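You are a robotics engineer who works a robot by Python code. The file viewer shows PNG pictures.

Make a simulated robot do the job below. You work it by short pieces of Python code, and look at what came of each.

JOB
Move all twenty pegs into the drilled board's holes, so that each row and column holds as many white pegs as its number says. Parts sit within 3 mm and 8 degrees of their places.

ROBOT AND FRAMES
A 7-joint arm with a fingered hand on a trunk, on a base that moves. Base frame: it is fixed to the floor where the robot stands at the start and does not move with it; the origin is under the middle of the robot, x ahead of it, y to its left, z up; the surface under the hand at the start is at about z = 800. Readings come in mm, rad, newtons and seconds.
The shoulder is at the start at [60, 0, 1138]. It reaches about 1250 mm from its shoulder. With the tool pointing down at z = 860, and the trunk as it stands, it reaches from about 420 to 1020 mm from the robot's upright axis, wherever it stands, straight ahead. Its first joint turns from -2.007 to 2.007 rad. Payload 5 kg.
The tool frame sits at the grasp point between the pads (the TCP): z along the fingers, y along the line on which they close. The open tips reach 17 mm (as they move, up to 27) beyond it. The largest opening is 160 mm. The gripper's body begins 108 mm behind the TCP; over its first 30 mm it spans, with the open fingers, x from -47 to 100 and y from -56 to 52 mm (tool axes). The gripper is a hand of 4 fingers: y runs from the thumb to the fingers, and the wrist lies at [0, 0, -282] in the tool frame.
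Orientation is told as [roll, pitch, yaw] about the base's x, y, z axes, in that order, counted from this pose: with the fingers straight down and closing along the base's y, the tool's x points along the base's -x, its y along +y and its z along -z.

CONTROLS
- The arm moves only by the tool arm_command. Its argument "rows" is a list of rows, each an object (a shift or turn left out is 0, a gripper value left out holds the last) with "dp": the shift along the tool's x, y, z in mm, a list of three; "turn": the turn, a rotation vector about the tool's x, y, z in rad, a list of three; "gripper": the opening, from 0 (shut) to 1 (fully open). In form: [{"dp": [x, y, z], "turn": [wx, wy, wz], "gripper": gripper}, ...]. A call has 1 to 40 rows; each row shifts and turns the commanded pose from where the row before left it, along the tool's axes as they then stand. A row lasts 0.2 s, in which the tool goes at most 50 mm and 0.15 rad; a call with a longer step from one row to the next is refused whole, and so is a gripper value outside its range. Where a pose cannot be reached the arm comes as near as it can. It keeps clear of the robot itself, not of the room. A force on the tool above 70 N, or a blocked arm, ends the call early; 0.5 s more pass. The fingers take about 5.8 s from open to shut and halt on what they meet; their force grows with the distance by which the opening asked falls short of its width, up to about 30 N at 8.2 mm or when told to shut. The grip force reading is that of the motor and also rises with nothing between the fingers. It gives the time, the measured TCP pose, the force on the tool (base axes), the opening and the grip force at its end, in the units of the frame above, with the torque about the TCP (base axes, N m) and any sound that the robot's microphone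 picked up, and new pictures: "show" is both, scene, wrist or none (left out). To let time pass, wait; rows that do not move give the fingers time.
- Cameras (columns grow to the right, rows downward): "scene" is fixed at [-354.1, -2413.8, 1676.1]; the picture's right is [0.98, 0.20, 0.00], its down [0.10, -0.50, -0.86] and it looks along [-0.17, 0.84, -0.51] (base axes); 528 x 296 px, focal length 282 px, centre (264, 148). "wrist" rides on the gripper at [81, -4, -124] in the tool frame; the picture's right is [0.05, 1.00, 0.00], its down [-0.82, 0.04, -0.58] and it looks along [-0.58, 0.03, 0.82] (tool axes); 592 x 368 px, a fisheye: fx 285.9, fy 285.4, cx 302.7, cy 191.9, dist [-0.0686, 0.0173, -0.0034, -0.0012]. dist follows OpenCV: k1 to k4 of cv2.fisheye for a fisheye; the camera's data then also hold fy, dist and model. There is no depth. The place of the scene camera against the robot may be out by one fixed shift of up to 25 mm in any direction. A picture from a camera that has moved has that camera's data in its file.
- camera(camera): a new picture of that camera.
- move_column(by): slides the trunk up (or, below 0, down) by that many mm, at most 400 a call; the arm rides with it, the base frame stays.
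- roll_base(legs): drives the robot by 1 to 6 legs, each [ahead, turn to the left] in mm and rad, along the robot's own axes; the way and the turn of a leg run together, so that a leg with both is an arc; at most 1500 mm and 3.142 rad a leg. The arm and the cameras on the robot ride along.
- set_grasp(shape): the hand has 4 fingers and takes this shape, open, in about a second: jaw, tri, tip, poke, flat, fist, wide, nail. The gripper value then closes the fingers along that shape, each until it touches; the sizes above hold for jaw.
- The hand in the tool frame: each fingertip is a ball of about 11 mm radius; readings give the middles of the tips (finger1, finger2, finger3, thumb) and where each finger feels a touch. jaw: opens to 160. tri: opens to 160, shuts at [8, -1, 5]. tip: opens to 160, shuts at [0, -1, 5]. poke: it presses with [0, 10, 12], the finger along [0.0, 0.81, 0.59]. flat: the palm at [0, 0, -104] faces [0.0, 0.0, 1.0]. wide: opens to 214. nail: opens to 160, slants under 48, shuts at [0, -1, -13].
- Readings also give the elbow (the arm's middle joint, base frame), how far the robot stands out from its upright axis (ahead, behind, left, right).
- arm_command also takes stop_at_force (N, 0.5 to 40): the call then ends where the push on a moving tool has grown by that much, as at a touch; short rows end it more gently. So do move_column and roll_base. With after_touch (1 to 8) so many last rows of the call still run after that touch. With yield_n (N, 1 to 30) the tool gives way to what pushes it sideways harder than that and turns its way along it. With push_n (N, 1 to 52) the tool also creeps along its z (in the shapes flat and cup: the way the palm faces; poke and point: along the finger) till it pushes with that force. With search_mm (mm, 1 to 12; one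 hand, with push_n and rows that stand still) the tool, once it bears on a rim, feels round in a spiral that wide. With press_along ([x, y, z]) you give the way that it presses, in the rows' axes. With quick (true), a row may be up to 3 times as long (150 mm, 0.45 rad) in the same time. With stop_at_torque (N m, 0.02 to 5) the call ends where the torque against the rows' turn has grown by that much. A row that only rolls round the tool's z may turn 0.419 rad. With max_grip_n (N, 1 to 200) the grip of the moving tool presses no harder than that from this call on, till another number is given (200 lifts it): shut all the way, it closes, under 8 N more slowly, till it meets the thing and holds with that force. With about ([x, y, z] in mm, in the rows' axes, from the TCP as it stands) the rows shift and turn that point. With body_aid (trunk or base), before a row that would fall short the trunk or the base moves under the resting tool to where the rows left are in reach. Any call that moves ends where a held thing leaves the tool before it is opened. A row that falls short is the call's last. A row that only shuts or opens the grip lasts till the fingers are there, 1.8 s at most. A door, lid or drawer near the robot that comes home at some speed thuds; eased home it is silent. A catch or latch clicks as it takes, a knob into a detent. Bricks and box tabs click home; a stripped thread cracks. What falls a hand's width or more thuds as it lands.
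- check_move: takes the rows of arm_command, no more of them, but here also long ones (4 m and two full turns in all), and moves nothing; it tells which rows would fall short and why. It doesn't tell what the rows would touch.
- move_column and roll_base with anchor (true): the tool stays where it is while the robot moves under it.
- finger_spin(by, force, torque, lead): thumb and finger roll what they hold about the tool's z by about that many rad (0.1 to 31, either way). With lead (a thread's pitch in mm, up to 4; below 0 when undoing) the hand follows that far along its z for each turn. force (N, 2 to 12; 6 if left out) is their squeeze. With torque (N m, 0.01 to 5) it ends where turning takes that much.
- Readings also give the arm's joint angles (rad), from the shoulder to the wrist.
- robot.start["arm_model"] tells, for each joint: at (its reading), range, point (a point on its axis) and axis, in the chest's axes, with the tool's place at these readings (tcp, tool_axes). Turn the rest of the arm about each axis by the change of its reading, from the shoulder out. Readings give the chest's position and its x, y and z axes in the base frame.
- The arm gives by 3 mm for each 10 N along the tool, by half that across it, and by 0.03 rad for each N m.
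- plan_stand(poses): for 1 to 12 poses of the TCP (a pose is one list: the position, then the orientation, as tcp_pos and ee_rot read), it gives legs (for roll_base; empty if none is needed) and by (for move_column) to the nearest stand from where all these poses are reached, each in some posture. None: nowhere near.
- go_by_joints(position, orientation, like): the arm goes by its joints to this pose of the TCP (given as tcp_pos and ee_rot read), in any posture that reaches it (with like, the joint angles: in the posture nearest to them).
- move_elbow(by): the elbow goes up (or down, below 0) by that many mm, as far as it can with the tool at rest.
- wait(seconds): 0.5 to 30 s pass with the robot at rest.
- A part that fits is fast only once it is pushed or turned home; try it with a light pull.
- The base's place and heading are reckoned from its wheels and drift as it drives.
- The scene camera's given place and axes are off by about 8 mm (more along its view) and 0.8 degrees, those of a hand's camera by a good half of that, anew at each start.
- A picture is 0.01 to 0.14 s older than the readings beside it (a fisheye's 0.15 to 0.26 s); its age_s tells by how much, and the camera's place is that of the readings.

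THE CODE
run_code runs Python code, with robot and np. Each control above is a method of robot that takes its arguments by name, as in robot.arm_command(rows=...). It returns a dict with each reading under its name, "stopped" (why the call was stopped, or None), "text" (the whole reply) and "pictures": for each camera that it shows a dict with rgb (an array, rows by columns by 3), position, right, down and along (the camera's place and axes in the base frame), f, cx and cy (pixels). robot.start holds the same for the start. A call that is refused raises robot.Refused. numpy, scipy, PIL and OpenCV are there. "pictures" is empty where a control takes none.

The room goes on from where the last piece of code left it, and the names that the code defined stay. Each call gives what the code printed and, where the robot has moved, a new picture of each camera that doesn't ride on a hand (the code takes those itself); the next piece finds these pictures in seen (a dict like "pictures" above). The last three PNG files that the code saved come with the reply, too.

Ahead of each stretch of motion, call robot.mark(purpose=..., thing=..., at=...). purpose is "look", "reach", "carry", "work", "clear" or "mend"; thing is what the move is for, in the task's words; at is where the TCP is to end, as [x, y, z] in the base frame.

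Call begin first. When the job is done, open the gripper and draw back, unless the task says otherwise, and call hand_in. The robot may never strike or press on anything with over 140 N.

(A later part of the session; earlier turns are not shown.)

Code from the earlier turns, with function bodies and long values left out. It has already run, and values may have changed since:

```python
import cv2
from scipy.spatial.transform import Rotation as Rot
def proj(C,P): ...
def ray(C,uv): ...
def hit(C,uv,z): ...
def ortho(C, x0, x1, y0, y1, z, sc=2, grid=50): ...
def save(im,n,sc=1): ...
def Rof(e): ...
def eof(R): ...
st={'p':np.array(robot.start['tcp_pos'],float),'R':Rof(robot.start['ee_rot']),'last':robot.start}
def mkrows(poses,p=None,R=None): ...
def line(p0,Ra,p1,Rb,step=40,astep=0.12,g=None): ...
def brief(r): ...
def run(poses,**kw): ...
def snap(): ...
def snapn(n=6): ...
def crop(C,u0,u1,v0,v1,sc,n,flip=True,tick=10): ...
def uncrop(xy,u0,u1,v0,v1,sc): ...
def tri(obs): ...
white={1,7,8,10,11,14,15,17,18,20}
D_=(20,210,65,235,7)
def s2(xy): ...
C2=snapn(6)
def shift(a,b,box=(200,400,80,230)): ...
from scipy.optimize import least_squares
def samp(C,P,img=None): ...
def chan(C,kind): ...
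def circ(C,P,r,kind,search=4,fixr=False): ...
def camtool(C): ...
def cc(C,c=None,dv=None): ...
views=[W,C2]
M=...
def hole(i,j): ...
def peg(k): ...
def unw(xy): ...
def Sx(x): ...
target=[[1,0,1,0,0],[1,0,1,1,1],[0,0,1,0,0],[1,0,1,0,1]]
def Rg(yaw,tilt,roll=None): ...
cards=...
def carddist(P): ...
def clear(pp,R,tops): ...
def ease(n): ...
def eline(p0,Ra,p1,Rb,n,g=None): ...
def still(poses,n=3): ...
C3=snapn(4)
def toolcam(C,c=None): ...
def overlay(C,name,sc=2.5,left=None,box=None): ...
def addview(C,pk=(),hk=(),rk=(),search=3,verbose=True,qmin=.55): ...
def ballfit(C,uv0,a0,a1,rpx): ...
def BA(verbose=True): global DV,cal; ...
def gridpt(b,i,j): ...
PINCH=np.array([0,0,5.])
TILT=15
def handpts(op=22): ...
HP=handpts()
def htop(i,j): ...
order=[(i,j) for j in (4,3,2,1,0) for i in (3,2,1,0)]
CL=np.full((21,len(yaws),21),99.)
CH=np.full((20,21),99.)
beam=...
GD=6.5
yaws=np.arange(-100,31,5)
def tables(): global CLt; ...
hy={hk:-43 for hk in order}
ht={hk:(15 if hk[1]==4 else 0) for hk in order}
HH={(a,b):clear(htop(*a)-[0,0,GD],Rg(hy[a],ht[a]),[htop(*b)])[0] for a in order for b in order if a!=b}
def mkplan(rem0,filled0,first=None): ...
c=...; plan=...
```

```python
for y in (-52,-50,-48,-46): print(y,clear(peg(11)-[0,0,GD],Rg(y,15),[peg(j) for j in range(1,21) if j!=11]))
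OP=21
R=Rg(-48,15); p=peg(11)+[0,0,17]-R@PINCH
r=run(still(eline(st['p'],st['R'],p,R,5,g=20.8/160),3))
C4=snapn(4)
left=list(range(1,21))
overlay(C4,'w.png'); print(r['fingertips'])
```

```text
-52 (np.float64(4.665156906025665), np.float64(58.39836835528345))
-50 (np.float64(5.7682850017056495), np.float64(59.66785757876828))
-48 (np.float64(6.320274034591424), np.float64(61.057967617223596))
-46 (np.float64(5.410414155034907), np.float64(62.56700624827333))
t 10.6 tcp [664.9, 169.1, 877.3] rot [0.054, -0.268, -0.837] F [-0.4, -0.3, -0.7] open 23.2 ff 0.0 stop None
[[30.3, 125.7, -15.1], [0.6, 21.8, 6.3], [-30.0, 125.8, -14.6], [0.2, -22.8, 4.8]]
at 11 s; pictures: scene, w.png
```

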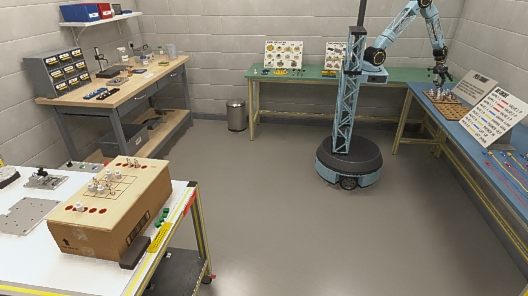

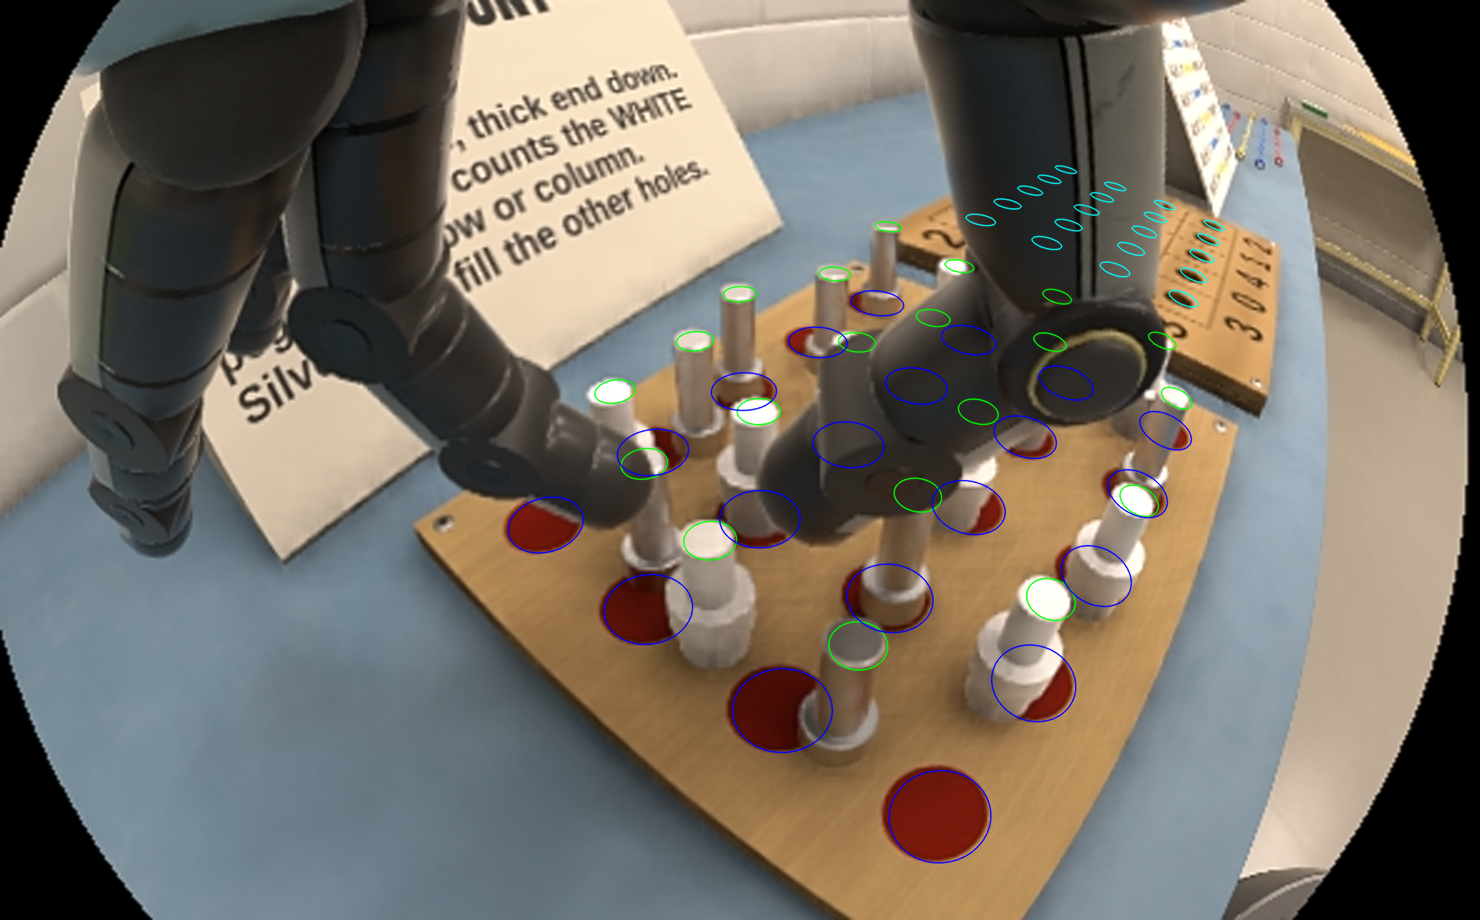

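```python
addview(C4,pk=(1,2,3,4,5,7,11,12,17,18,19),rk=((0,0),(1,0),(2,0),(3,0)),search=2)
BA(); print(peg(11), st['p'])
p=peg(11)-[0,0,GD]-R@PINCH
poses=still(eline(st['p'],st['R'],p,R,4),1)
r=run(poses+[(p,R,0.0)]+[(p,R,None)]*3,max_grip_n=7)
print(r['text'])
C5=snapn(4); overlay(C5,'w.png',6,box=(200,420,70,240))
```

```text
('p', 1) [0.8 1.4] 6.42 0.83 0.2
('p', 2) [1.2 0. ] 6.31 0.44 0.46
('p', 3) [ 1.9 -0.3] 6.34 0.48 0.44
('p', 4) [1.2 0.3] 6.05 0.27 0.51
('p', 5) [0.8 0.7] 5.36 0.42 0.24
('p', 7) [0.7 1.1] 6.44 0.88 0.2
('p', 11) [1.  0.3] 6.13 0.79 0.2
('p', 12) [ 1.2 -0.2] 6.53 0.77 0.16
('p', 17) [1.4 0.7] 6.31 0.85 0.16
('p', 18) [1.6 1.2] 6.49 0.85 0.17
('p', 19) [ 1.7 -1.1] 6.31 0.4 0.38
('r', 0, 0) [1.  0.4] 13.07 0.6 0.11
('r', 1, 0) [1.  0.1] 13.25 0.54 0.27
('r', 2, 0) [1.2 0.2] 13.04 0.73 0.15
('r', 3, 0) [1.5 0.1] 13.12 1.0 0.05
cal [-2.0972 -3.2867  0.6731  0.0007 -0.0003  0.0041] sd [0.9072 0.5956 1.4613 0.0017 0.0022 0.0027] tool res [-0.1  0.1  1.5 -0.6]
board [ 762.624 -154.821    0.039   46.766  816.504] [1.8  1.81 0.   0.32 1.98] ztop 855.23 tray [740.705 175.865   0.041  48.212 813.042  50.093] rms 0.57
[[ 0.0663  0.1235 -0.03    0.0006 -0.0001  0.0002]
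 [ 0.5303 -0.1017  0.2886 -0.0004 -0.0011 -0.0001]
 [-0.0441 -0.1613 -0.7915  0.0009  0.0006  0.0004]
 [-0.5861  0.1385  0.2724 -0.0005  0.0004 -0.001 ]]
[667.39446229 168.36666897 855.23242009] [665.65518145 169.33678463 877.41109891]
t 13.7 tcp [665.0, 168.9, 852.5] rot [0.054, -0.268, -0.837] F [0.3, 0.0, -0.1] open 9.6 ff 7.2 stop None
clock: 13.7
tcp_pos: [665.0, 168.9, 852.5]
ee_rot: [0.054, -0.268, -0.837]
ft_force: [0.3, 0.0, -0.1]
mean force: [-0.09, -0.08, -0.11]
moment: [-0.02, 0.01, 0.02]
opening: 9.6
finger_force: 7.2
shape: tip
fingertips: [[29.5, 100.8, 2.1], [0.2, 15.3, 5.8], [-31.1, 101.0, 1.3], [0.1, -17.3, 3.7]]
touch: [-, [1.6, 6.0, 4.5], -, [0.1, -6.3, 4.2]]
joint angles: [-0.496, 0.644, -0.15, 2.019, -0.405, 0.367, 0.012]
elbow: [358.5, 154.5, 1508.1]
joints allow a turn about the tool's z of: [4.363, -3.665]
trunk travel left (down, up): [-493.0, 497.0]
robot x, y, heading: [1.7, -0.5, 0.001]
stands out: [778.0, 310.0, 350.0, 350.0]
chest position: [1.0, -1.0, 1137.6]
chest axes: [[1.0, 0.0, -0.0001], [0.0, 1.0, -0.0002], [0.0001, 0.0002, 1.0]]
at 14 s; pictures: scene, w.png
```

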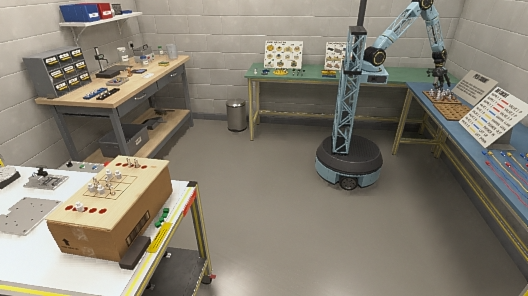

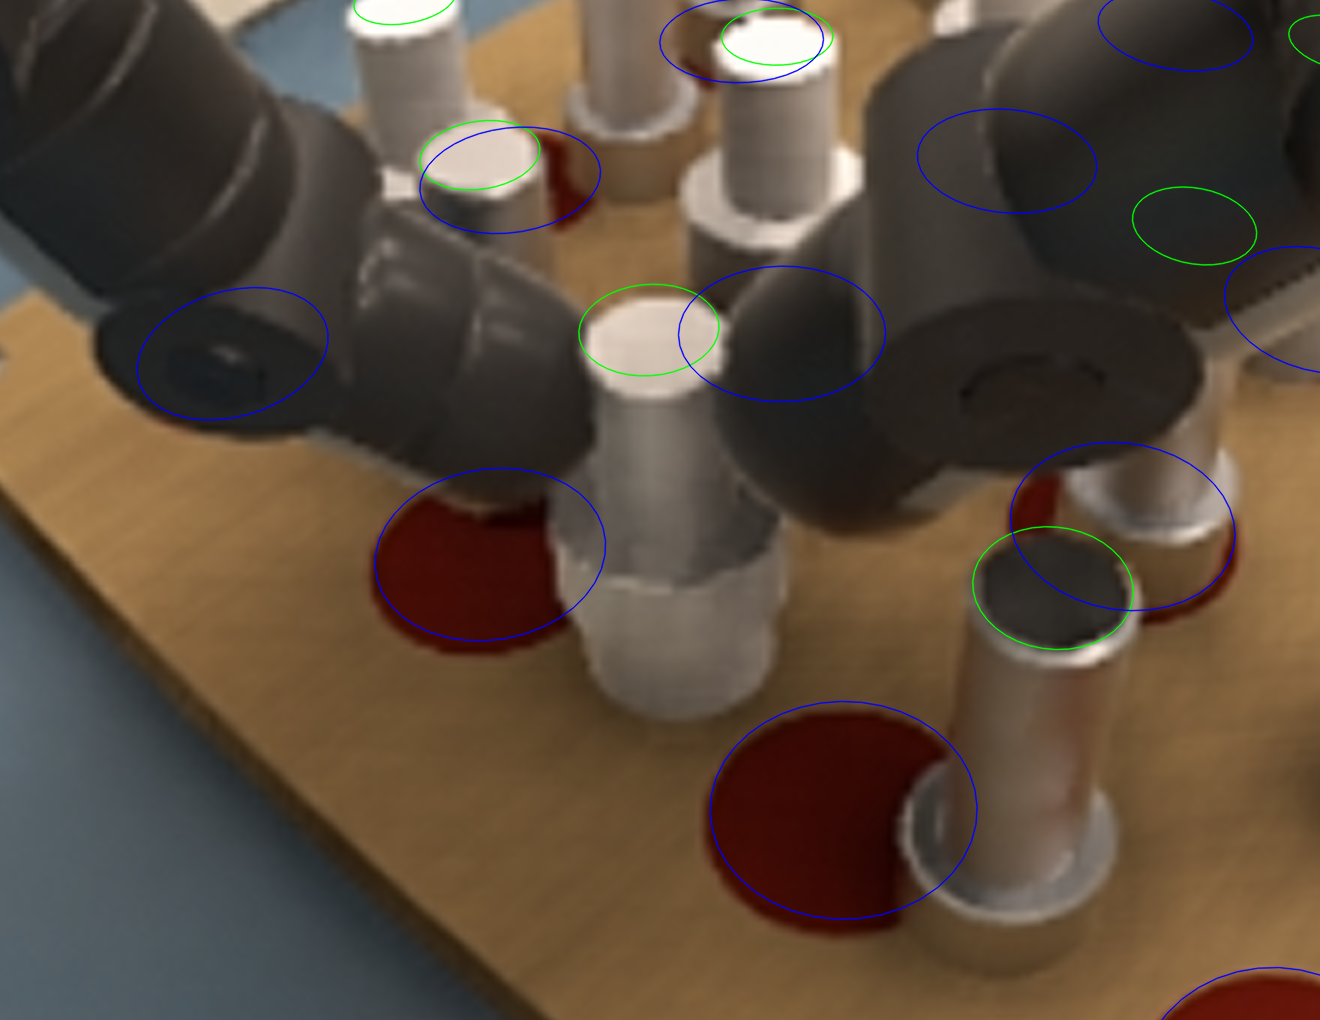

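```python
addview(C5,pk=(1,6,7,12,17,18),rk=((1,0),(2,0),(3,0)),search=2)
BA(); 
save(C5['rgb'][::-1,::-1].copy(),'w.png',2.5)
def sideview(D,P,sc=10,w=20,z0=-12,z1=52,rings=()):
    # resample on the vertical plane through P facing the camera
    d=P-D['position']; d[2]=0; d/=np.linalg.norm(d); e=np.array([d[1],-d[0],0])
    zs=z1-np.arange(int((z1-z0)*sc))/sc; ss=-w+np.arange(int(2*w*sc))/sc
    Z,Ss=np.meshgrid(zs,ss,indexing='ij'); Q=P+Ss[...,None]*e+Z[...,None]*np.array([0,0,1.])
    uv=proj(D,Q).astype(np.float32); im=cv2.remap(D['rgb'],uv[...,0],uv[...,1],cv2.INTER_CUBIC)
    im=(255*(im/255.)**.75).astype(np.uint8)
    for c,r,col in rings:
        for a in np.linspace(0,2*np.pi,36,endpoint=False):
            X=c+r*np.array([np.cos(a),np.sin(a),0]); v=X-D['position']; X=D['position']+v*((P-D['position'])@d)/(v@d)
            cv2.circle(im,(int(((X-P)@e+w)*sc),int((z1-X[2]+P[2])*sc)),1,col,-1)
    return im
def pegrings(B,wh):
    g=(0,255,0); H=M['ztop']-M['tray'][4]
    return [(B,9,g),(B+[0,0,H],6,g)]+([(B+[0,0,22],10.5,(255,0,255)),(B+[0,0,12],10.5,(0,255,255))] if wh else [(B+[0,0,12],9,(255,0,255))])
ims=[]
for vi,k in [(3,11),(4,11),(4,12),(4,17)]:
    D=cc(views[vi],dv=DV[vi]); B=np.r_[M['pegs'][k],M['tray'][4]]; ims.append(sideview(D,B,rings=pegrings(B,k in white)))
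save(np.hstack(ims),'a.png')
```

```text
('p', 1) [-1.9  1.7] 6.51 0.85 0.17
('p', 6) [-0.4  0.1] 6.17 0.31 0.57
('p', 7) [-1.8  2. ] 6.56 0.83 0.17
('p', 12) [-0.7  0.7] 6.55 0.56 0.14
('p', 17) [-0.7  1.6] 6.22 0.9 0.19
('p', 18) [-0.7  2.4] 6.45 0.58 0.29
('r', 1, 0) [-1.2  1.3] 12.94 0.54 0.1
('r', 2, 0) [-0.9  1.2] 13.08 0.65 0.13
('r', 3, 0) [-0.5  1.1] 13.15 1.0 0.04
cal [-2.2353 -3.1709  0.8738  0.0008 -0.      0.0041] sd [0.8849 0.5679 1.4403 0.0016 0.002  0.0026] tool res [-0.2  0.2  1.2 -0.5]
board [ 762.97  -155.24     0.039   46.841  815.629] [1.76 1.73 0.   0.31 1.92] ztop 854.56 tray [740.913 175.998   0.041  48.274 812.256  50.158] rms 0.59
[[ 0.0309  0.1501 -0.0753  0.0008  0.0001  0.0001]
 [ 0.431  -0.1629  0.2271 -0.0006 -0.0009 -0.0001]
 [-0.15   -0.0532 -0.9998  0.0014  0.0009  0.0005]
 [-0.7585  0.2914  0.0528  0.0001  0.0006 -0.0009]
 [ 0.2556 -0.2093  0.3851 -0.0013 -0.0006 -0.0001]]
at 14 s; pictures: w.png, a.png
```

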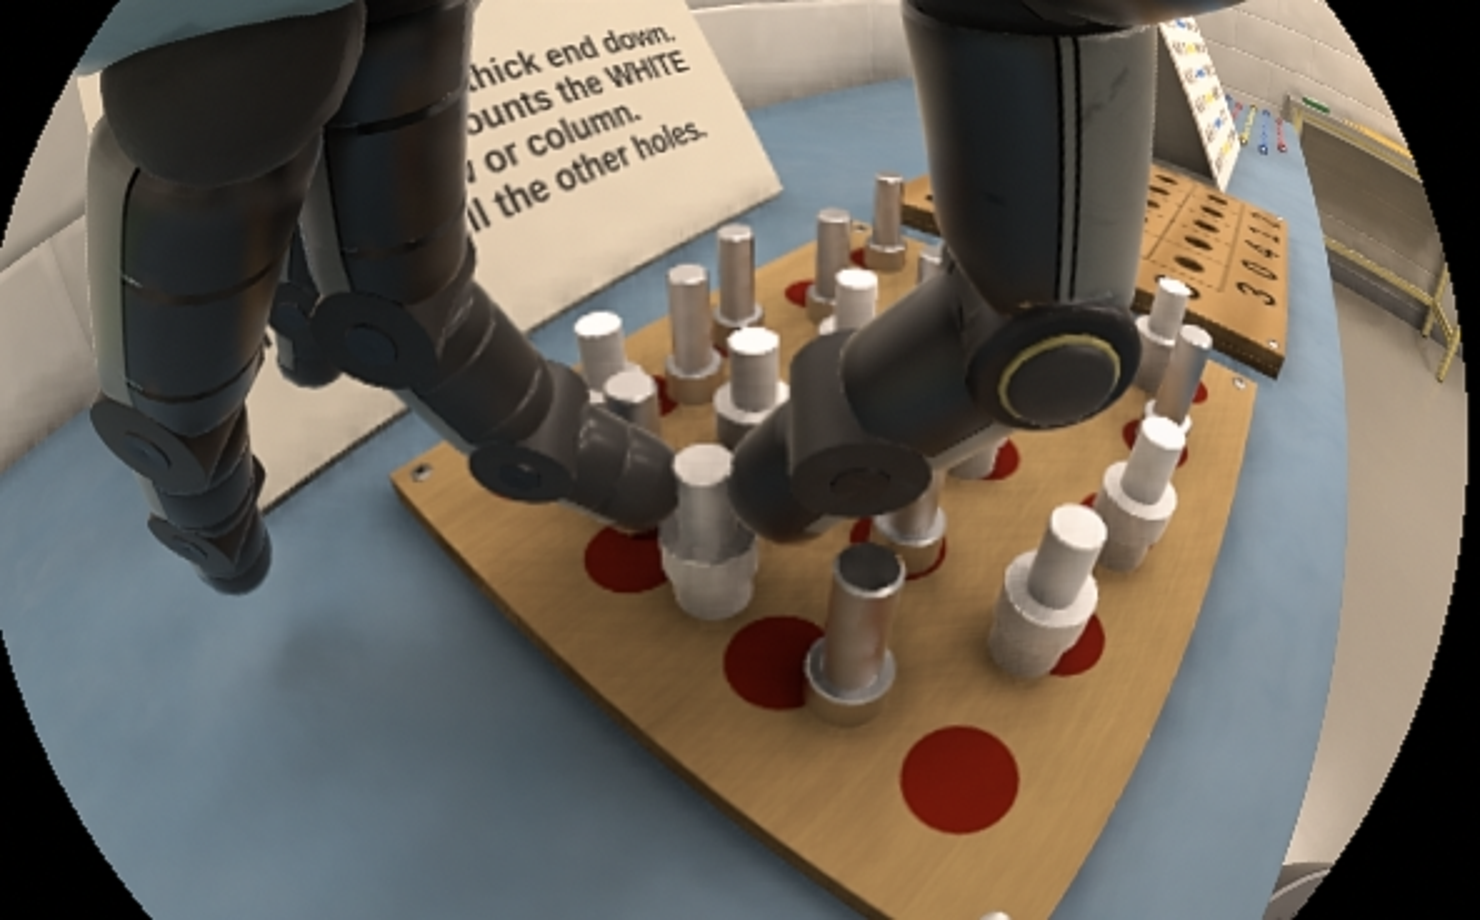

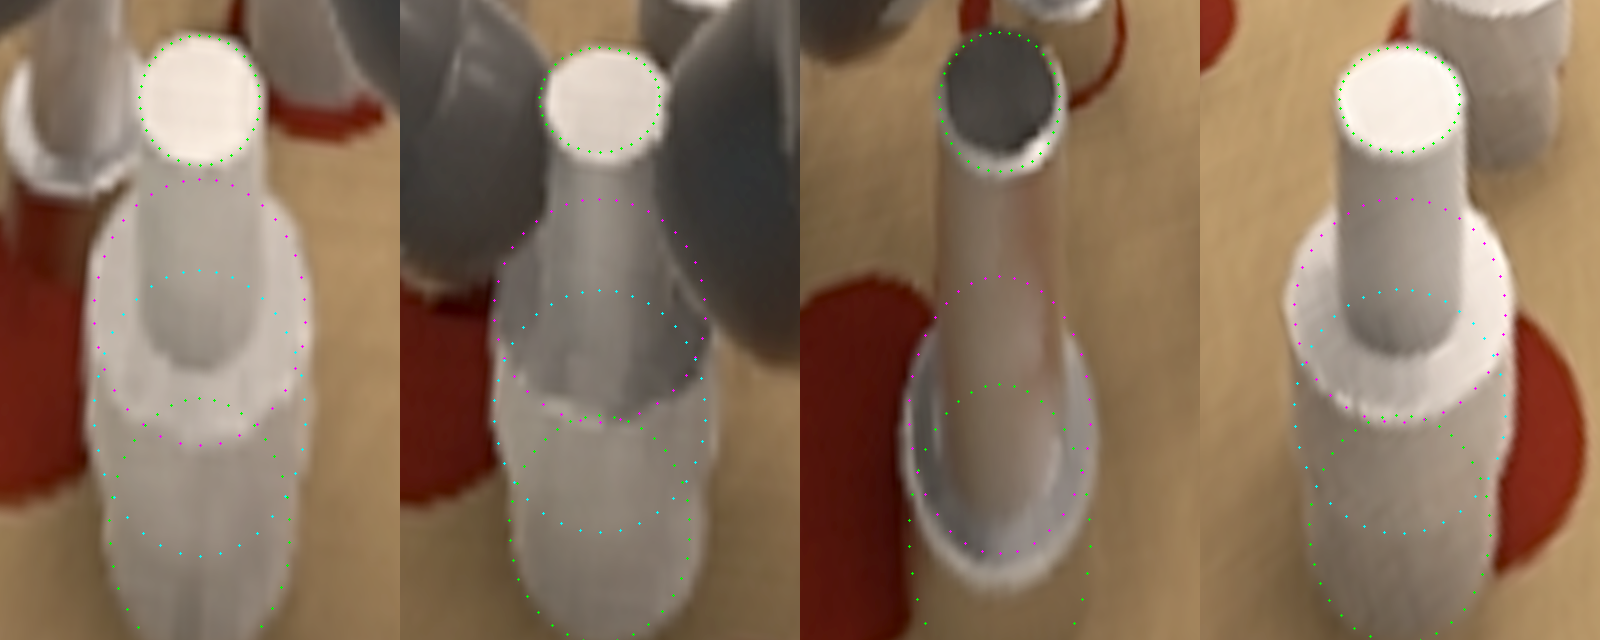

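```python
def arcpath(p0,Ra,p1,Rb,zc,vmax=46,g=None,up_first=0,rad=22):
    # up, across, down with rounded corners; turning on the way across
    p0=np.asarray(p0,float);p1=np.asarray(p1,float)
    a=np.r_[p0[:2],zc];b=np.r_[p1[:2],zc];L=np.linalg.norm(b-a);u=(b-a)/L
    r0=min(rad,zc-p0[2]);r1=min(rad,zc-p1[2]);w=min(70,L/2)
    t=np.linspace(0,1,40)[:,None]; bez=lambda A,B,C:(1-t)**2*A+2*t*(1-t)*B+t*t*C
    Pp=np.vstack([p0,bez(a-[0,0,r0],a,a+u*w),bez(b-u*w,b,b-[0,0,r1]),p1])
    s=np.r_[0,np.cumsum(np.linalg.norm(np.diff(Pp,axis=0),axis=1)+1e-9)]; St=s[-1]
    ss=np.linspace(0,St,500); v=np.minimum(vmax,np.minimum(np.sqrt(25+2*7*ss),np.sqrt(9+2*7*(St-ss))))
    tt=np.r_[0,np.cumsum(np.diff(ss)/v[1:])]; rv=Rot.from_matrix(Ra.T@Rb).as_rotvec()
    n=int(np.ceil(tt[-1]))
    while True:
        si=np.interp(np.linspace(0,tt[-1],n+1),tt,ss); Q=np.stack([np.interp(si,s,Pp[:,i]) for i in range(3)],1)
        fr=np.clip((Q-a)@u/L,0,1)
        if np.diff(fr).max()*np.linalg.norm(rv)<.145: break
        n+=1
    return [(Q[i],Ra@Rot.from_rotvec(rv*fr[i]).as_matrix(),g) for i in range(1,n+1)]
held={'k':11,'base':st['R'].T@(np.r_[M['pegs'][11],M['tray'][4]]-(st['p']+[-.9,-.2,-.5]))}
print(held)
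hk=(3,4); R=Rg(-45,15); p=hole(*hk)+[0,0,14]-R@held['base']
robot.mark(purpose='carry',thing='white peg',at=list(map(float,p-[0,0,26])))
poses=still(arcpath(st['p'],st['R'],p,R,st['p'][2]+68),3); print(len(poses))
r=run(poses); print(r['fingertips'],r.get('touch'))
left.remove(11)
C6=snapn(4); overlay(C6,'w.png',left=[])
```

```text
{'k': 11, 'base': array([ 8.85410315, -1.05116832, 39.8703574 ])}
22
t 18.2 tcp [626.4, -347.6, 870.1] rot [0.053, -0.267, -0.786] F [-0.5, -0.3, 0.2] open 9.5 ff 6.7 stop None
[[30.3, 98.0, 3.8], [0.2, 15.3, 5.8], [-29.7, 98.1, 3.8], [0.1, -17.3, 3.7]] [None, [1.2, 5.8, 5.3], None, [-0.8, -6.1, 3.6]]
at 18 s; pictures: scene, w.png
```

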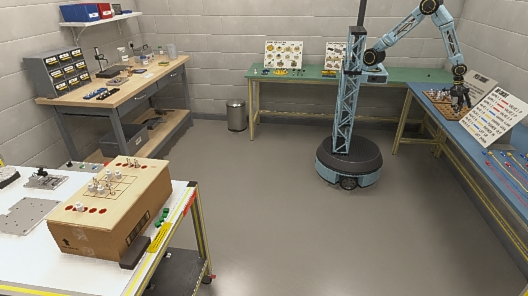

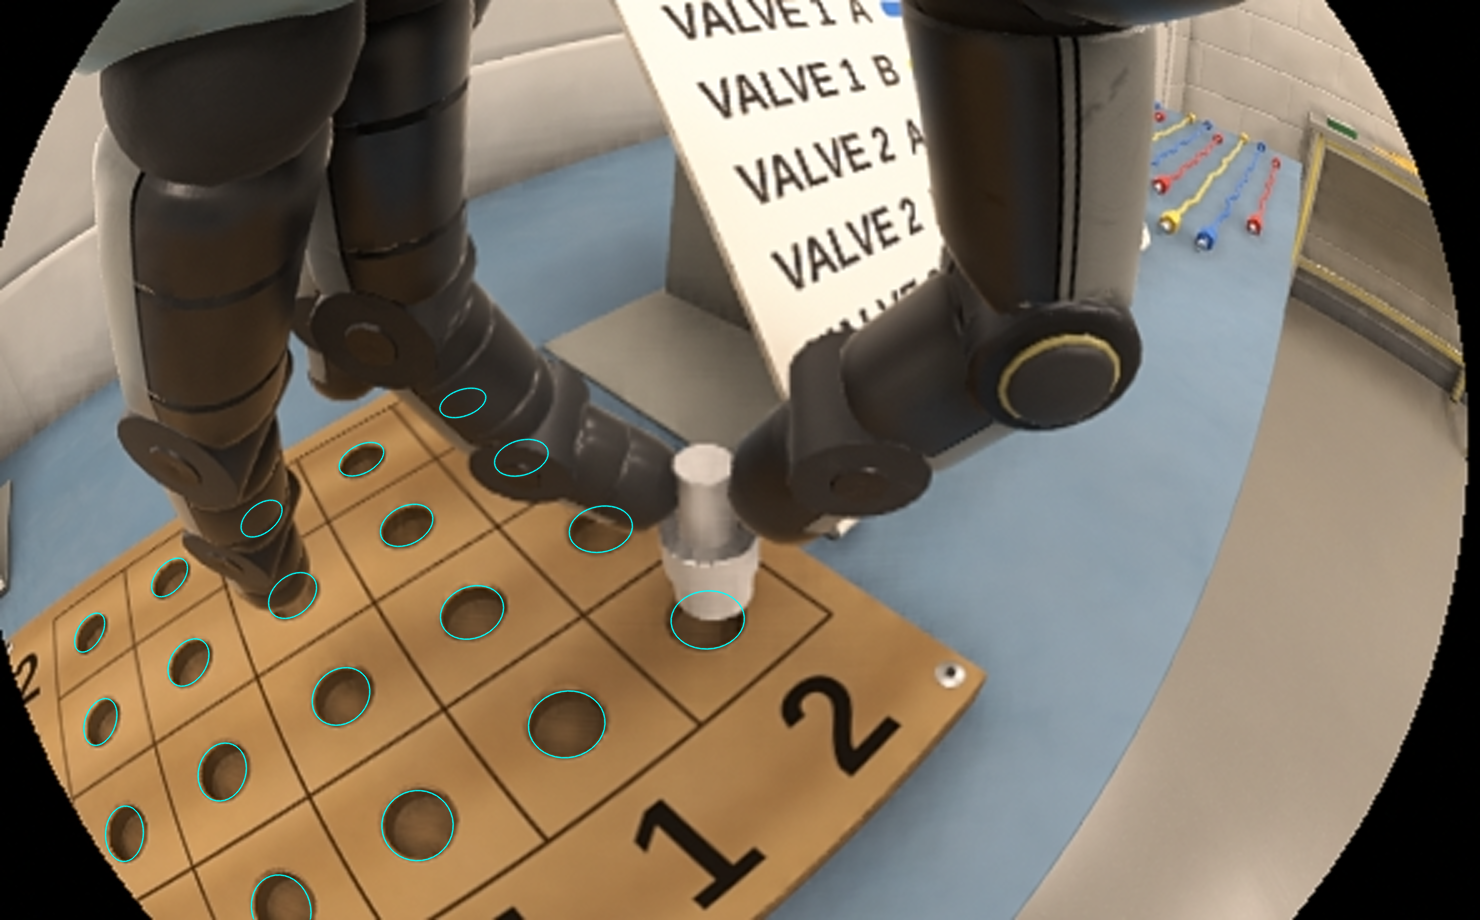

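```python
addview(C6,hk=[(3,4),(3,3),(3,2),(2,3),(2,2),(2,1),(2,0),(1,3),(1,1),(1,0),(0,3),(0,1),(0,0)],search=1.5,qmin=.45)
BA()
D=cc(C6,dv=DV[-1])
save(ortho(D,600,720,-375,-215,M['board'][4],9,10),'o.png')
def arcfit(D,P,r,half=105,span=2.2,fixr=True):
    # fit the near half of a horizontal circle by colour edges
    P=np.array(P,float); d=D['position']-P; a0=np.arctan2(d[1],d[0]); a=a0+np.radians(np.linspace(-half,half,41)); U=np.stack([np.cos(a),np.sin(a),0*a],-1)
    img=D['rgb'].astype(np.float32); rr=r
    g=np.arange(-span,span+.01,0.25); G=np.stack(list(np.meshgrid(g,g,indexing='ij'))+[np.zeros((len(g),len(g)))],-1).reshape(-1,1,3)
    dd=np.linalg.norm(samp(D,P+G+U*(r-.5),img)-samp(D,P+G+U*(r+.5),img),axis=-1); P=P+G[np.sqrt(dd).mean(1).argmax(),0]
    for it in range(2):
        t=np.linspace(-1.3,1.3,27)
        dd=np.linalg.norm(samp(D,P+U[:,None]*(rr+t-.4)[None,:,None],img)-samp(D,P+U[:,None]*(rr+t+.4)[None,:,None],img),axis=-1)
        m=dd.max(1); w=np.clip(dd-.6*m[:,None],0,None); e=rr+(w*t).sum(1)/(w.sum(1)+1e-9); E=(P+U*e[:,None])[:,:2]; wt=np.clip(m/15,0,1)
        f=least_squares(lambda x:np.r_[wt*(np.linalg.norm(E-x[:2],axis=1)-x[2]),(x[2]-r)*(30 if fixr else .05)],[P[0],P[1],rr],loss='soft_l1',f_scale=.12)
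        P=np.r_[f.x[:2],P[2]]; rr=f.x[2]
    return P,rr,np.median(np.abs(f.fun)),np.median(m)
D5=cc(C5,dv=DV[4]); B5=np.r_[M['pegs'][11],M['tray'][4]]
for vi,k in [(3,11),(4,11),(3,12),(4,12),(3,17),(4,17)]:
    Dv=cc(views[vi],dv=DV[vi]); B=np.r_[M['pegs'][k],M['tray'][4]]; o=arcfit(Dv,B,9.3,85,1,False); print(vi,k,(o[0]-B).round(2),np.round(o[1:],2))
    if k==12:
        o=arcfit(Dv,B+[0,0,10],9.3,100,1,False); print('ring',(o[0]-B).round(2),np.round(o[1:],2))
def Rc(D): return np.stack([D['right'],D['down'],D['along']],1)
B6=D['position']+Rc(D)@Rc(D5).T@(B5-D5['position'])
print('carried',B6,'hole',hole(3,4)); print(arcfit(D,B6,9.2,85,1.5,False)); print(arcfit(D,B6,9.2,85,1.5,True)); print(circ(D,B6+[0,0,42.3],6.2,'top',2))
save(np.hstack([sideview(D5,B5,z0=-32,rings=[(B5,9.2,(0,255,0))]),sideview(D,B6,z0=-32,rings=[(B6,9.2,(0,255,0)),(hole(3,4),9.6,(0,255,255))])]),'a.png')
```

```text
('h', 3, 4) [0.7 0.2] 10.48 0.6 0.14
('h', 3, 3) [-0.1 -0.1] 9.82 0.9 0.12
('h', 3, 2) [-0.1 -1. ] 9.8 0.83 0.16
('h', 2, 3) [-0.9 -0.1] 9.7 0.75 0.17
('h', 2, 2) [-0.8 -0.8] 9.78 0.81 0.23
('h', 2, 1) [-0.7 -1.4] 9.66 0.96 0.11
('h', 2, 0) [-0.7 -1.9] 9.64 0.98 0.14
('h', 1, 3) [-1.3  0.1] 9.49 0.92 0.16
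('h', 1, 1) [-1.4 -1.2] 9.59 0.98 0.13
('h', 1, 0) [-1.3 -1.7] 9.53 0.92 0.13
('h', 0, 3) [-2.1  0.1] 9.34 0.73 0.27
('h', 0, 1) [-2.  -1.1] 9.47 0.9 0.23
('h', 0, 0) [-1.9 -1.6] 9.56 0.83 0.16
cal [-1.9747 -3.5044  0.3861 -0.0004  0.0001  0.0033] sd [0.711  0.4608 1.1503 0.0011 0.0016 0.0012] tool res [-0.2  0.2  1.6 -0.5]
board [ 763.172 -155.43     0.041   46.81   814.597] [1.14 0.76 0.   0.13 1.21] ztop 854.84 tray [740.53  176.379   0.041  48.254 812.606  50.154] rms 0.6
[[ 0.0133  0.0897 -0.0738  0.001   0.0002  0.0001]
 [ 0.5566 -0.1792  0.0275 -0.0002 -0.0007  0.0003]
 [-0.1731 -0.0081 -1.0433  0.0013  0.0011  0.0004]
 [-0.7584  0.353   0.0086  0.0002  0.0008 -0.0008]
 [ 0.2631 -0.1388  0.3417 -0.0012 -0.0005  0.    ]
 [-0.0254 -0.0786  0.289  -0.0005 -0.0003 -0.0007]]
3 11 [ 0.6  -0.39  0.  ] [ 9.69  0.08 31.53]
4 11 [-0.12 -0.89  0.  ] [ 9.65  0.05 38.65]
3 12 [-0.58  1.17  0.  ] [ 8.84  0.15 22.21]
ring [ 0.1   0.12 10.  ] [ 9.53  0.07 63.7 ]
4 12 [-0.6   1.01  0.  ] [ 9.03  0.08 16.84]
ring [-0.   -0.09 10.  ] [ 9.67  0.08 71.43]
3 17 [ 0.25 -1.08  0.  ] [ 9.83  0.09 21.6 ]
4 17 [ 0.06 -0.79  0.  ] [ 9.71  0.09 15.37]
carried [ 627.99815143 -348.66636824  829.23375662] hole [ 630.62390789 -348.33088721  814.59721587]
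(array([ 627.73517167, -349.49219032,  829.23375662]), np.float64(9.580929210293743), np.float64(0.06562267885556583), np.float32(100.31481))
(array([ 627.34062263, -349.21148419,  829.23375662]), np.float64(9.201152275765008), np.float64(0.12145362291708306), np.float32(102.63083))
(array([ 627.27310761, -348.98985168,  871.53375662]), np.float64(6.231093076365448), np.float64(0.6458333333333334), np.float64(0.253398675894488))
at 18 s; pictures: o.png, a.png
```

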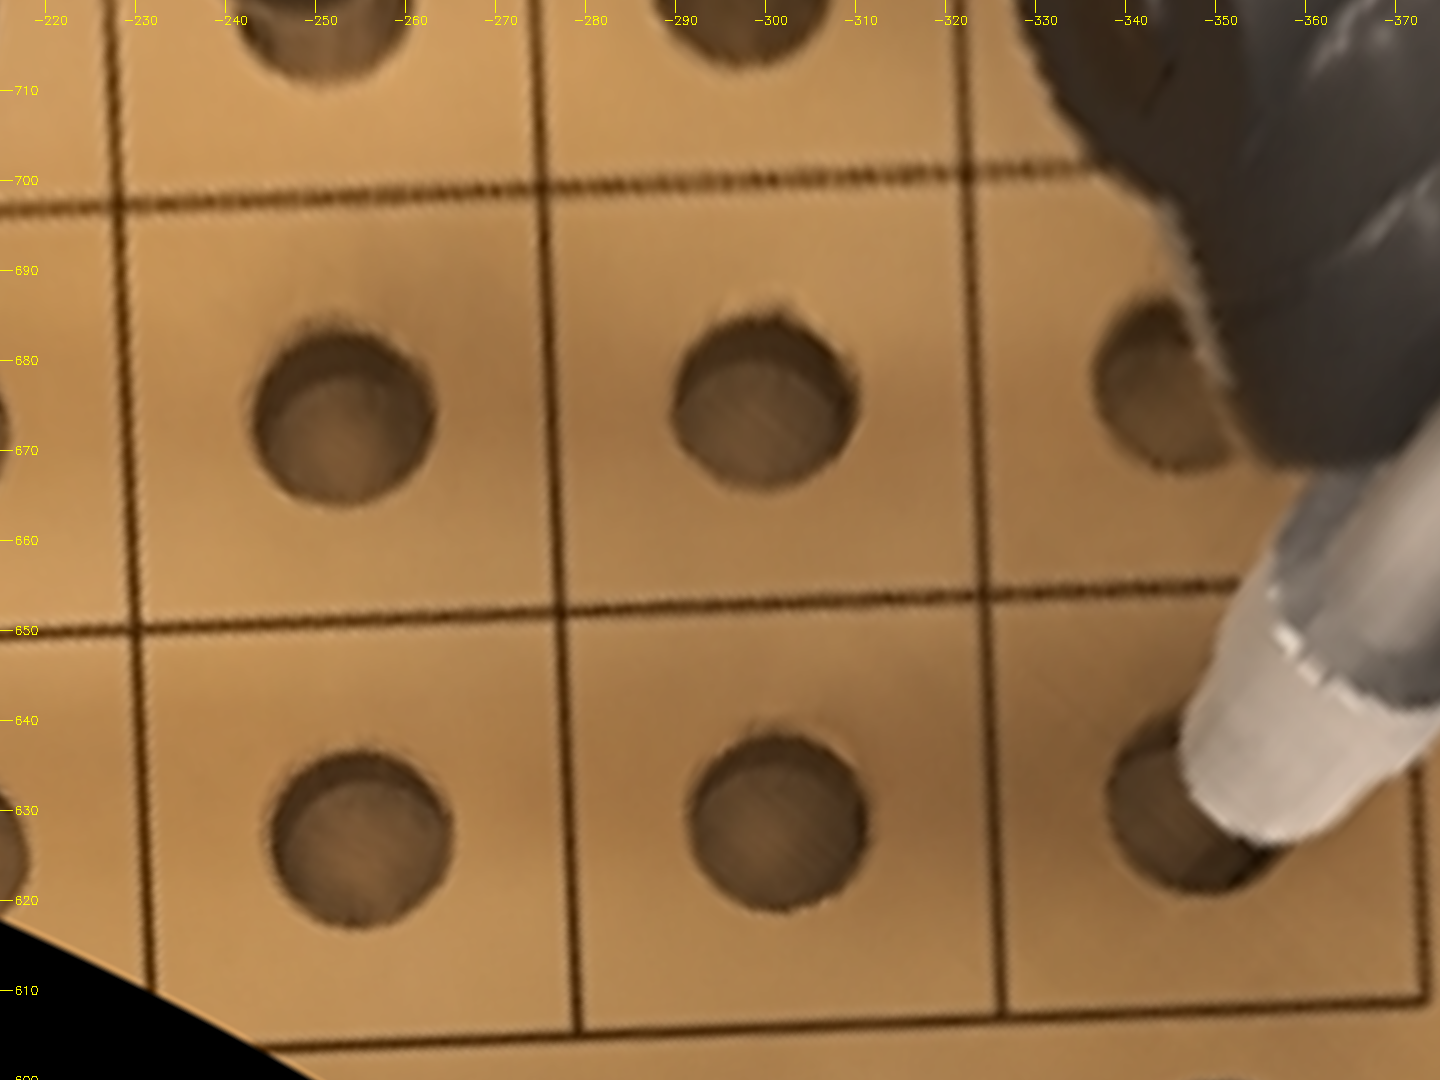

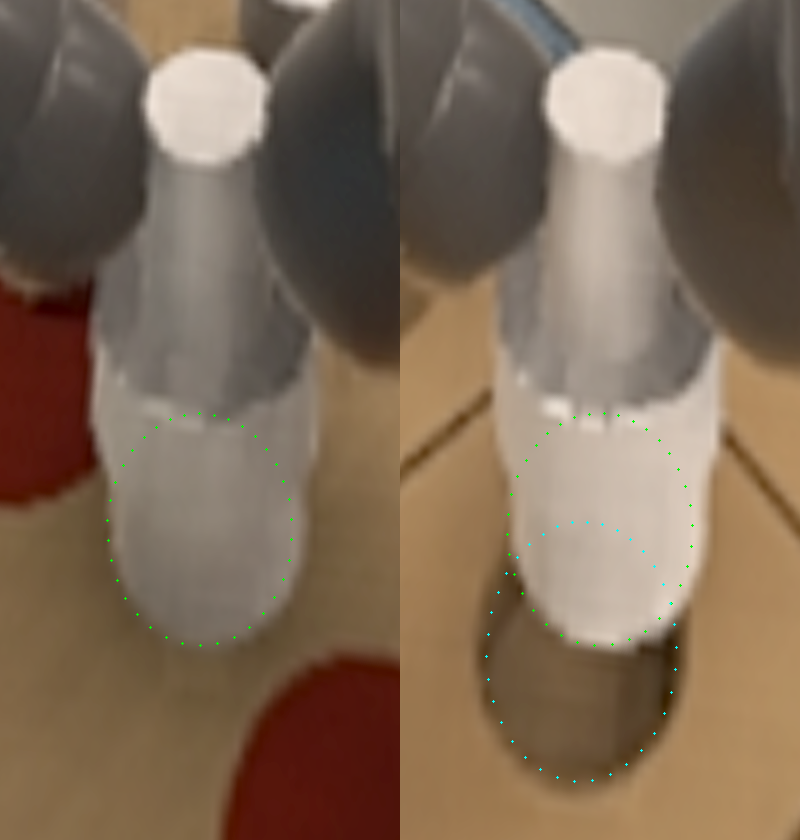

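```python
RP=9.5;RH=9.9
Bf=arcfit(D,B6,RP,85,1.5,True)[0]; held['cam']=Rc(D).T@(Bf-D['position'])
d=hole(3,4)+[0,0,3]-Bf; print(d)
r=run(still(eline(st['p'],st['R'],st['p']+d,st['R'],3),3)); print(st['p'])
C7=snapn(4)
def localize(C,feats,search=2,verbose=False):
    D=cc(C); O=[]
    for key,P0,rad,kind in feats:
        uv=proj(D,P0)
        if not(15<uv[0]<577 and 12<uv[1]<356) or np.hypot(uv[0]-302,uv[1]-192)>275: continue
        P,rr,q,e=circ(D,P0,rad,kind,search)
        if q>.55 and abs(rr-rad)<.7: O.append((key,P0,proj(D,P)))
    f=least_squares(lambda dv:np.r_[dv[:3]/.5,dv[3:]/.0012,np.concatenate([np.zeros(0)]+[(proj(cc(C,dv=dv),o[1])-o[2])/.3 for o in O])],np.zeros(6),loss='cauchy',f_scale=2.,x_scale=[1,1,1,.002,.002,.002])
    if verbose: print('loc',len(O),f.x.round(4),'res',np.abs(f.fun[6:]).mean().round(2) if O else None)
    return cc(C,dv=f.x),O
filled={}
def hfeats(ex=()): return [(('h',i,j),hole(i,j),9.7,'hole') for i in range(4) for j in range(5) if (i,j) not in filled and (i,j) not in ex]
D,O=localize(C7,hfeats([(3,4)]),verbose=True); print([o[0] for o in O])
B=D['position']+Rc(D)@held['cam']; Bf=arcfit(D,B,RP,85,1.,True); print(B-hole(3,4),Bf[0]-hole(3,4),Bf[1:])
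save(np.hstack([sideview(D,hole(3,4),z0=-22,sc=12),sideview(D,hole(3,4),z0=-22,sc=12,rings=[(Bf[0],RP,(0,255,0)),(hole(3,4),10,(0,255,255))])]),'a.png')
```

```text
[  2.9735909    1.09832747 -11.63654074]
t 19.5 tcp [629.3, -346.1, 860.2] rot [0.056, -0.267, -0.785] F [1.1, -0.1, 0.1] open 9.5 ff 7.2 stop None
[ 630.67424365 -346.45752103  858.79064199]
loc 10 [ 1.0917  0.5189 -0.6459  0.0002  0.0009 -0.0007] res 0.32
[('h', 0, 0), ('h', 0, 1), ('h', 0, 3), ('h', 1, 1), ('h', 1, 3), ('h', 2, 1), ('h', 2, 2), ('h', 2, 3), ('h', 3, 2), ('h', 3, 3)]
[0.03536987 0.65587585 4.32651691] [-0.07391338  0.66084877  4.32651691] (np.float64(9.500905120000077), np.float64(0.08999885955994813), np.float32(132.999))
at 20 s; pictures: scene, a.png
```

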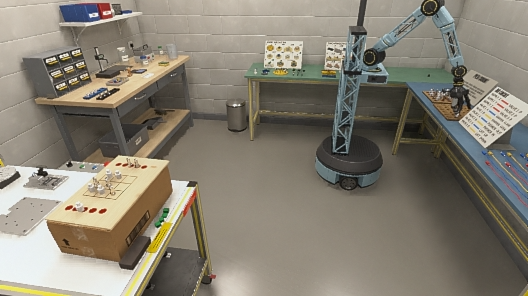

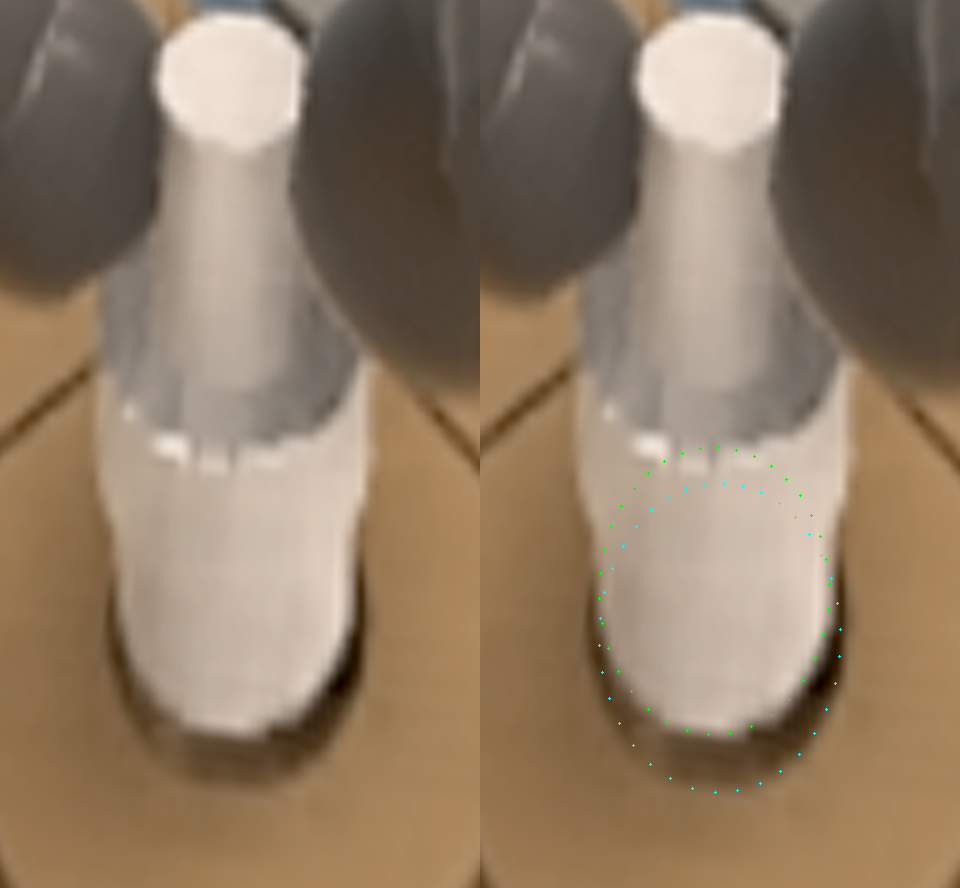

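```python
robot.mark(purpose='carry',thing='white peg',at=list(map(float,st['p']-[0,0,10])))
p0=st['p'].copy();R=st['R']
poses=[(p0+[0,-.4,-z],R,None) for z in (2,4,6,7.5,9,10,11,12,13,14,15,16)]
r=run(poses,stop_at_force=3); print(r['text']); print(p0)
C8=snapn(2); D=cc(C8); save(sideview(D,hole(3,4),z0=-22,sc=12,w=30),'a.png')
```

```text
t 22.4 tcp [629.0, -347.2, 847.1] rot [0.056, -0.267, -0.785] F [-1.2, -0.5, 1.5] open 9.3 ff 6.6 stop stopped in row 12: the force on the tool changed by as much as was asked; the commanded pose now lies on the row's line, as far along as the tool got
clock: 22.4
tcp_pos: [629.0, -347.2, 847.1]
ee_rot: [0.056, -0.267, -0.785]
ft_force: [-1.2, -0.5, 1.5]
moment: [-0.01, 0.0, -0.03]
opening: 9.3
finger_force: 6.6
shape: tip
fingertips: [[30.3, 98.0, 3.8], [0.2, 15.3, 5.8], [-29.7, 98.1, 3.8], [0.1, -17.3, 3.7]]
touch: [-, [0.5, 5.4, 4.6], -, [-0.9, -4.7, 3.8]]
joint angles: [0.639, 0.661, 0.117, 2.002, -0.365, 0.223, -1.002]
elbow: [336.3, -198.6, 1504.8]
joints allow a turn about the tool's z of: [5.411, -2.793]
trunk travel left (down, up): [-493.0, 497.0]
robot x, y, heading: [1.7, -0.5, 0.001]
stands out: [738.0, 310.0, 350.0, 405.0]
chest position: [0.9, -1.3, 1137.5]
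chest axes: [[1.0, 0.0, 0.0], [0.0, 1.0, 0.0001], [0.0, -0.0001, 1.0]]
stopped in row 12: the force on the tool changed by as much as was asked; the commanded pose now lies on the row's line, as far along as the tool got
[ 630.67424365 -346.45752103  858.79064199]
at 22 s; pictures: scene, a.png
```

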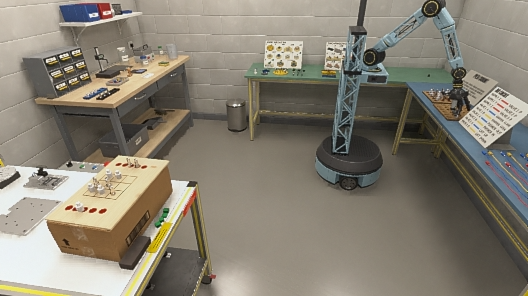

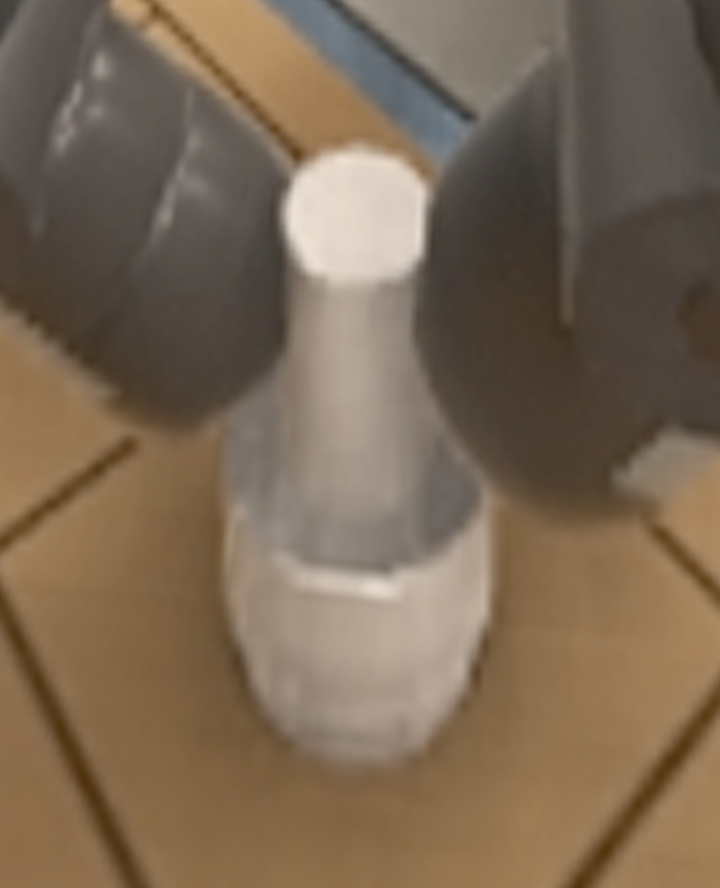

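```python
st['p']=np.array([629.4,-346.9,847.1]); filled[(3,4)]=11
DEPTH=8.3
def htop(i,j): return hole(i,j)+[0,0,42.3-DEPTH]
HP0=handpts(21)
ext=[]
for x in (-30,30):
    for a,b in [((98,4),(122,-12.5)),((98,4),(68,-55))]:
        for t in np.linspace(0,1,6): ext.append([x,a[0]*(1-t)+b[0]*t,a[1]*(1-t)+b[1]*t,11.5])
HP=np.vstack([HP0,ext])
# card edge from two wrist views
D6=cc(C6,dv=DV[5]); D2=cc(C2,dv=DV[1])
n=np.cross(ray(D2,uncrop((1122,666),*D_)),ray(D2,uncrop((1312,0),*D_)))
for xy in [(612,0),(680,168),(783,392)]:
    d=ray(D6,unw(xy)); print((D6['position']+d*((D2['position']-D6['position'])@n)/(d@n)).round(1))
D3=cc(C3,dv=DV[2]);D4=cc(C4,dv=DV[3])
print('air corner',tri([(D2,uncrop((1122,666),*D_)),(D6,unw((838,538))),(D3,unw((1207,300)))]))
print('peg card BL',tri([(D2,unw((453,339))),(D3,unw((333,613))),(D4,unw((285,561)))]))
o1=tri([(D2,unw((938,302))),(D3,unw((789,300))),(D4,unw((782,226)))]);print('peg card BR',o1)
n=np.cross(ray(D2,unw((938,302))),ray(D2,unw((940,100))));d=ray(D3,unw((666,10))); print('TR',(D3['position']+d*((D2['position']-D3['position'])@n)/(d@n)).round(1))
```

```text
[ 725.1 -402.1  958.1]
[ 689.9 -396.5  909.5]
[ 654.9 -400.7  849.2]
air corner (array([ 629.45990932, -398.79550911,  810.63106054]), [array([-0.  ,  0.37]), array([0.59, 1.24]), array([-0.4 , -0.64])])
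peg card BL (array([803.8342982 , 262.10442389, 806.35218458]), [array([-0.21, -0.27]), array([-0.02, -0.37]), array([0.57, 0.7 ])])
peg card BR (array([858.25404592, -75.19609568, 804.61897071]), [array([0.02, 0.66]), array([ 0.13, -0.64]), array([-0.52,  0.07])])
TR [970.  -62.1 995.3]
at 22 s; pictures: none, as the robot has not moved
```

```python
cards=[(np.array([629,-398,808.]),np.array([20,-350,0.]),np.array([157,6,257.])),(np.array([858,-75,805.]),np.array([-54,337,0.]),np.array([112,15,190.]))]
yaws=np.arange(-120,61,5)
tables()
for hk in [(2,4),(1,4),(0,4)]:
    for tl in (15,20): print(hk,tl,[(int(y),)+tuple(np.round(clear(htop(*hk)-[0,0,GD],Rg(y,tl),[htop(hk[0]+1,4)])).astype(int).tolist()) for y in range(-70,-34,5)])
for hk in [(1,3)]:
    print(hk,[(int(y),)+tuple(np.round(clear(htop(*hk)-[0,0,GD],Rg(y,0),[htop(*q) for q in order[:6]])).astype(int).tolist()) for y in range(-60,-14,5)])
for k in left:
    for tl in (0,15):
        cl=CLt[tl][k][:,[0]+[j for j in left if j!=k]].min(1); print(k,'W' if k in white else 'S',tl,[(int(y),round(float(c))) for y,c in zip(yaws,cl) if c>6])
```

```text
(2, 4) 15 [(-70, -2, 30), (-65, 0, 27), (-60, 2, 25), (-55, 4, 22), (-50, 7, 19), (-45, 10, 16), (-40, 12, 13), (-35, 15, 11)]
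(2, 4) 20 [(-70, -3, 30), (-65, -1, 28), (-60, 1, 26), (-55, 3, 23), (-50, 6, 20), (-45, 8, 18), (-40, 11, 15), (-35, 14, 12)]
(1, 4) 15 [(-70, -2, 29), (-65, 0, 24), (-60, 2, 19), (-55, 4, 14), (-50, 7, 9), (-45, 10, 4), (-40, 12, -1), (-35, 15, -6)]
(1, 4) 20 [(-70, -3, 32), (-65, -1, 28), (-60, 1, 23), (-55, 3, 18), (-50, 6, 13), (-45, 8, 8), (-40, 11, 2), (-35, 14, -3)]
(0, 4) 15 [(-70, -2, 16), (-65, 0, 13), (-60, 2, 10), (-55, 4, 8), (-50, 7, 6), (-45, 10, 6), (-40, 12, 4), (-35, 15, -1)]
(0, 4) 20 [(-70, -3, 26), (-65, -1, 22), (-60, 1, 18), (-55, 3, 14), (-50, 6, 11), (-45, 8, 8), (-40, 11, 7), (-35, 14, 6)]
(1, 3) [(-60, 5, 31), (-55, 8, 28), (-50, 10, 25), (-45, 12, 23), (-40, 12, 22), (-35, 10, 22), (-30, 8, 22), (-25, 5, 21), (-20, 3, 22), (-15, 1, 23)]
1 W 0 []
1 W 15 []
2 S 0 []
2 S 15 []
3 S 0 []
3 S 15 []
4 S 0 []
4 S 15 []
5 S 0 [(-40, 7), (-35, 11)]
5 S 15 [(-50, 6), (-45, 10), (-40, 12)]
6 S 0 [(-70, 7), (-65, 9), (-60, 9), (-55, 7)]
6 S 15 [(-70, 7), (-65, 9), (-60, 9), (-55, 7)]
7 W 0 [(30, 6)]
7 W 15 []
8 W 0 []
8 W 15 []
9 S 0 []
9 S 15 []
10 W 0 []
10 W 15 []
12 S 0 [(-70, 8), (50, 7), (55, 9), (60, 12)]
12 S 15 [(-70, 10), (-65, 7), (60, 8)]
13 S 0 [(-40, 11), (-35, 9), (-30, 6)]
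13 S 15 [(-45, 9), (-40, 9), (-35, 10), (-30, 8), (-25, 6)]
14 W 0 []
14 W 15 []
15 W 0 [(-115, 7)]
15 W 15 [(-115, 7)]
16 S 0 []
16 S 15 []
17 W 0 [(25, 8), (30, 10), (35, 12), (40, 9), (45, 7)]
17 W 15 [(30, 7), (35, 10), (40, 11), (45, 9), (50, 6)]
18 W 0 [(20, 6), (25, 9), (30, 12), (35, 15), (40, 17), (45, 19), (50, 17), (55, 14), (60, 11)]
18 W 15 [(15, 6), (20, 8), (25, 9), (30, 11), (35, 13), (40, 15), (45, 18), (50, 19), (55, 17), (60, 14)]
19 S 0 []
19 S 15 []
20 W 0 [(-115, 7), (60, 6)]
20 W 15 [(60, 8)]
at 22 s; pictures: none, as the robot has not moved
```

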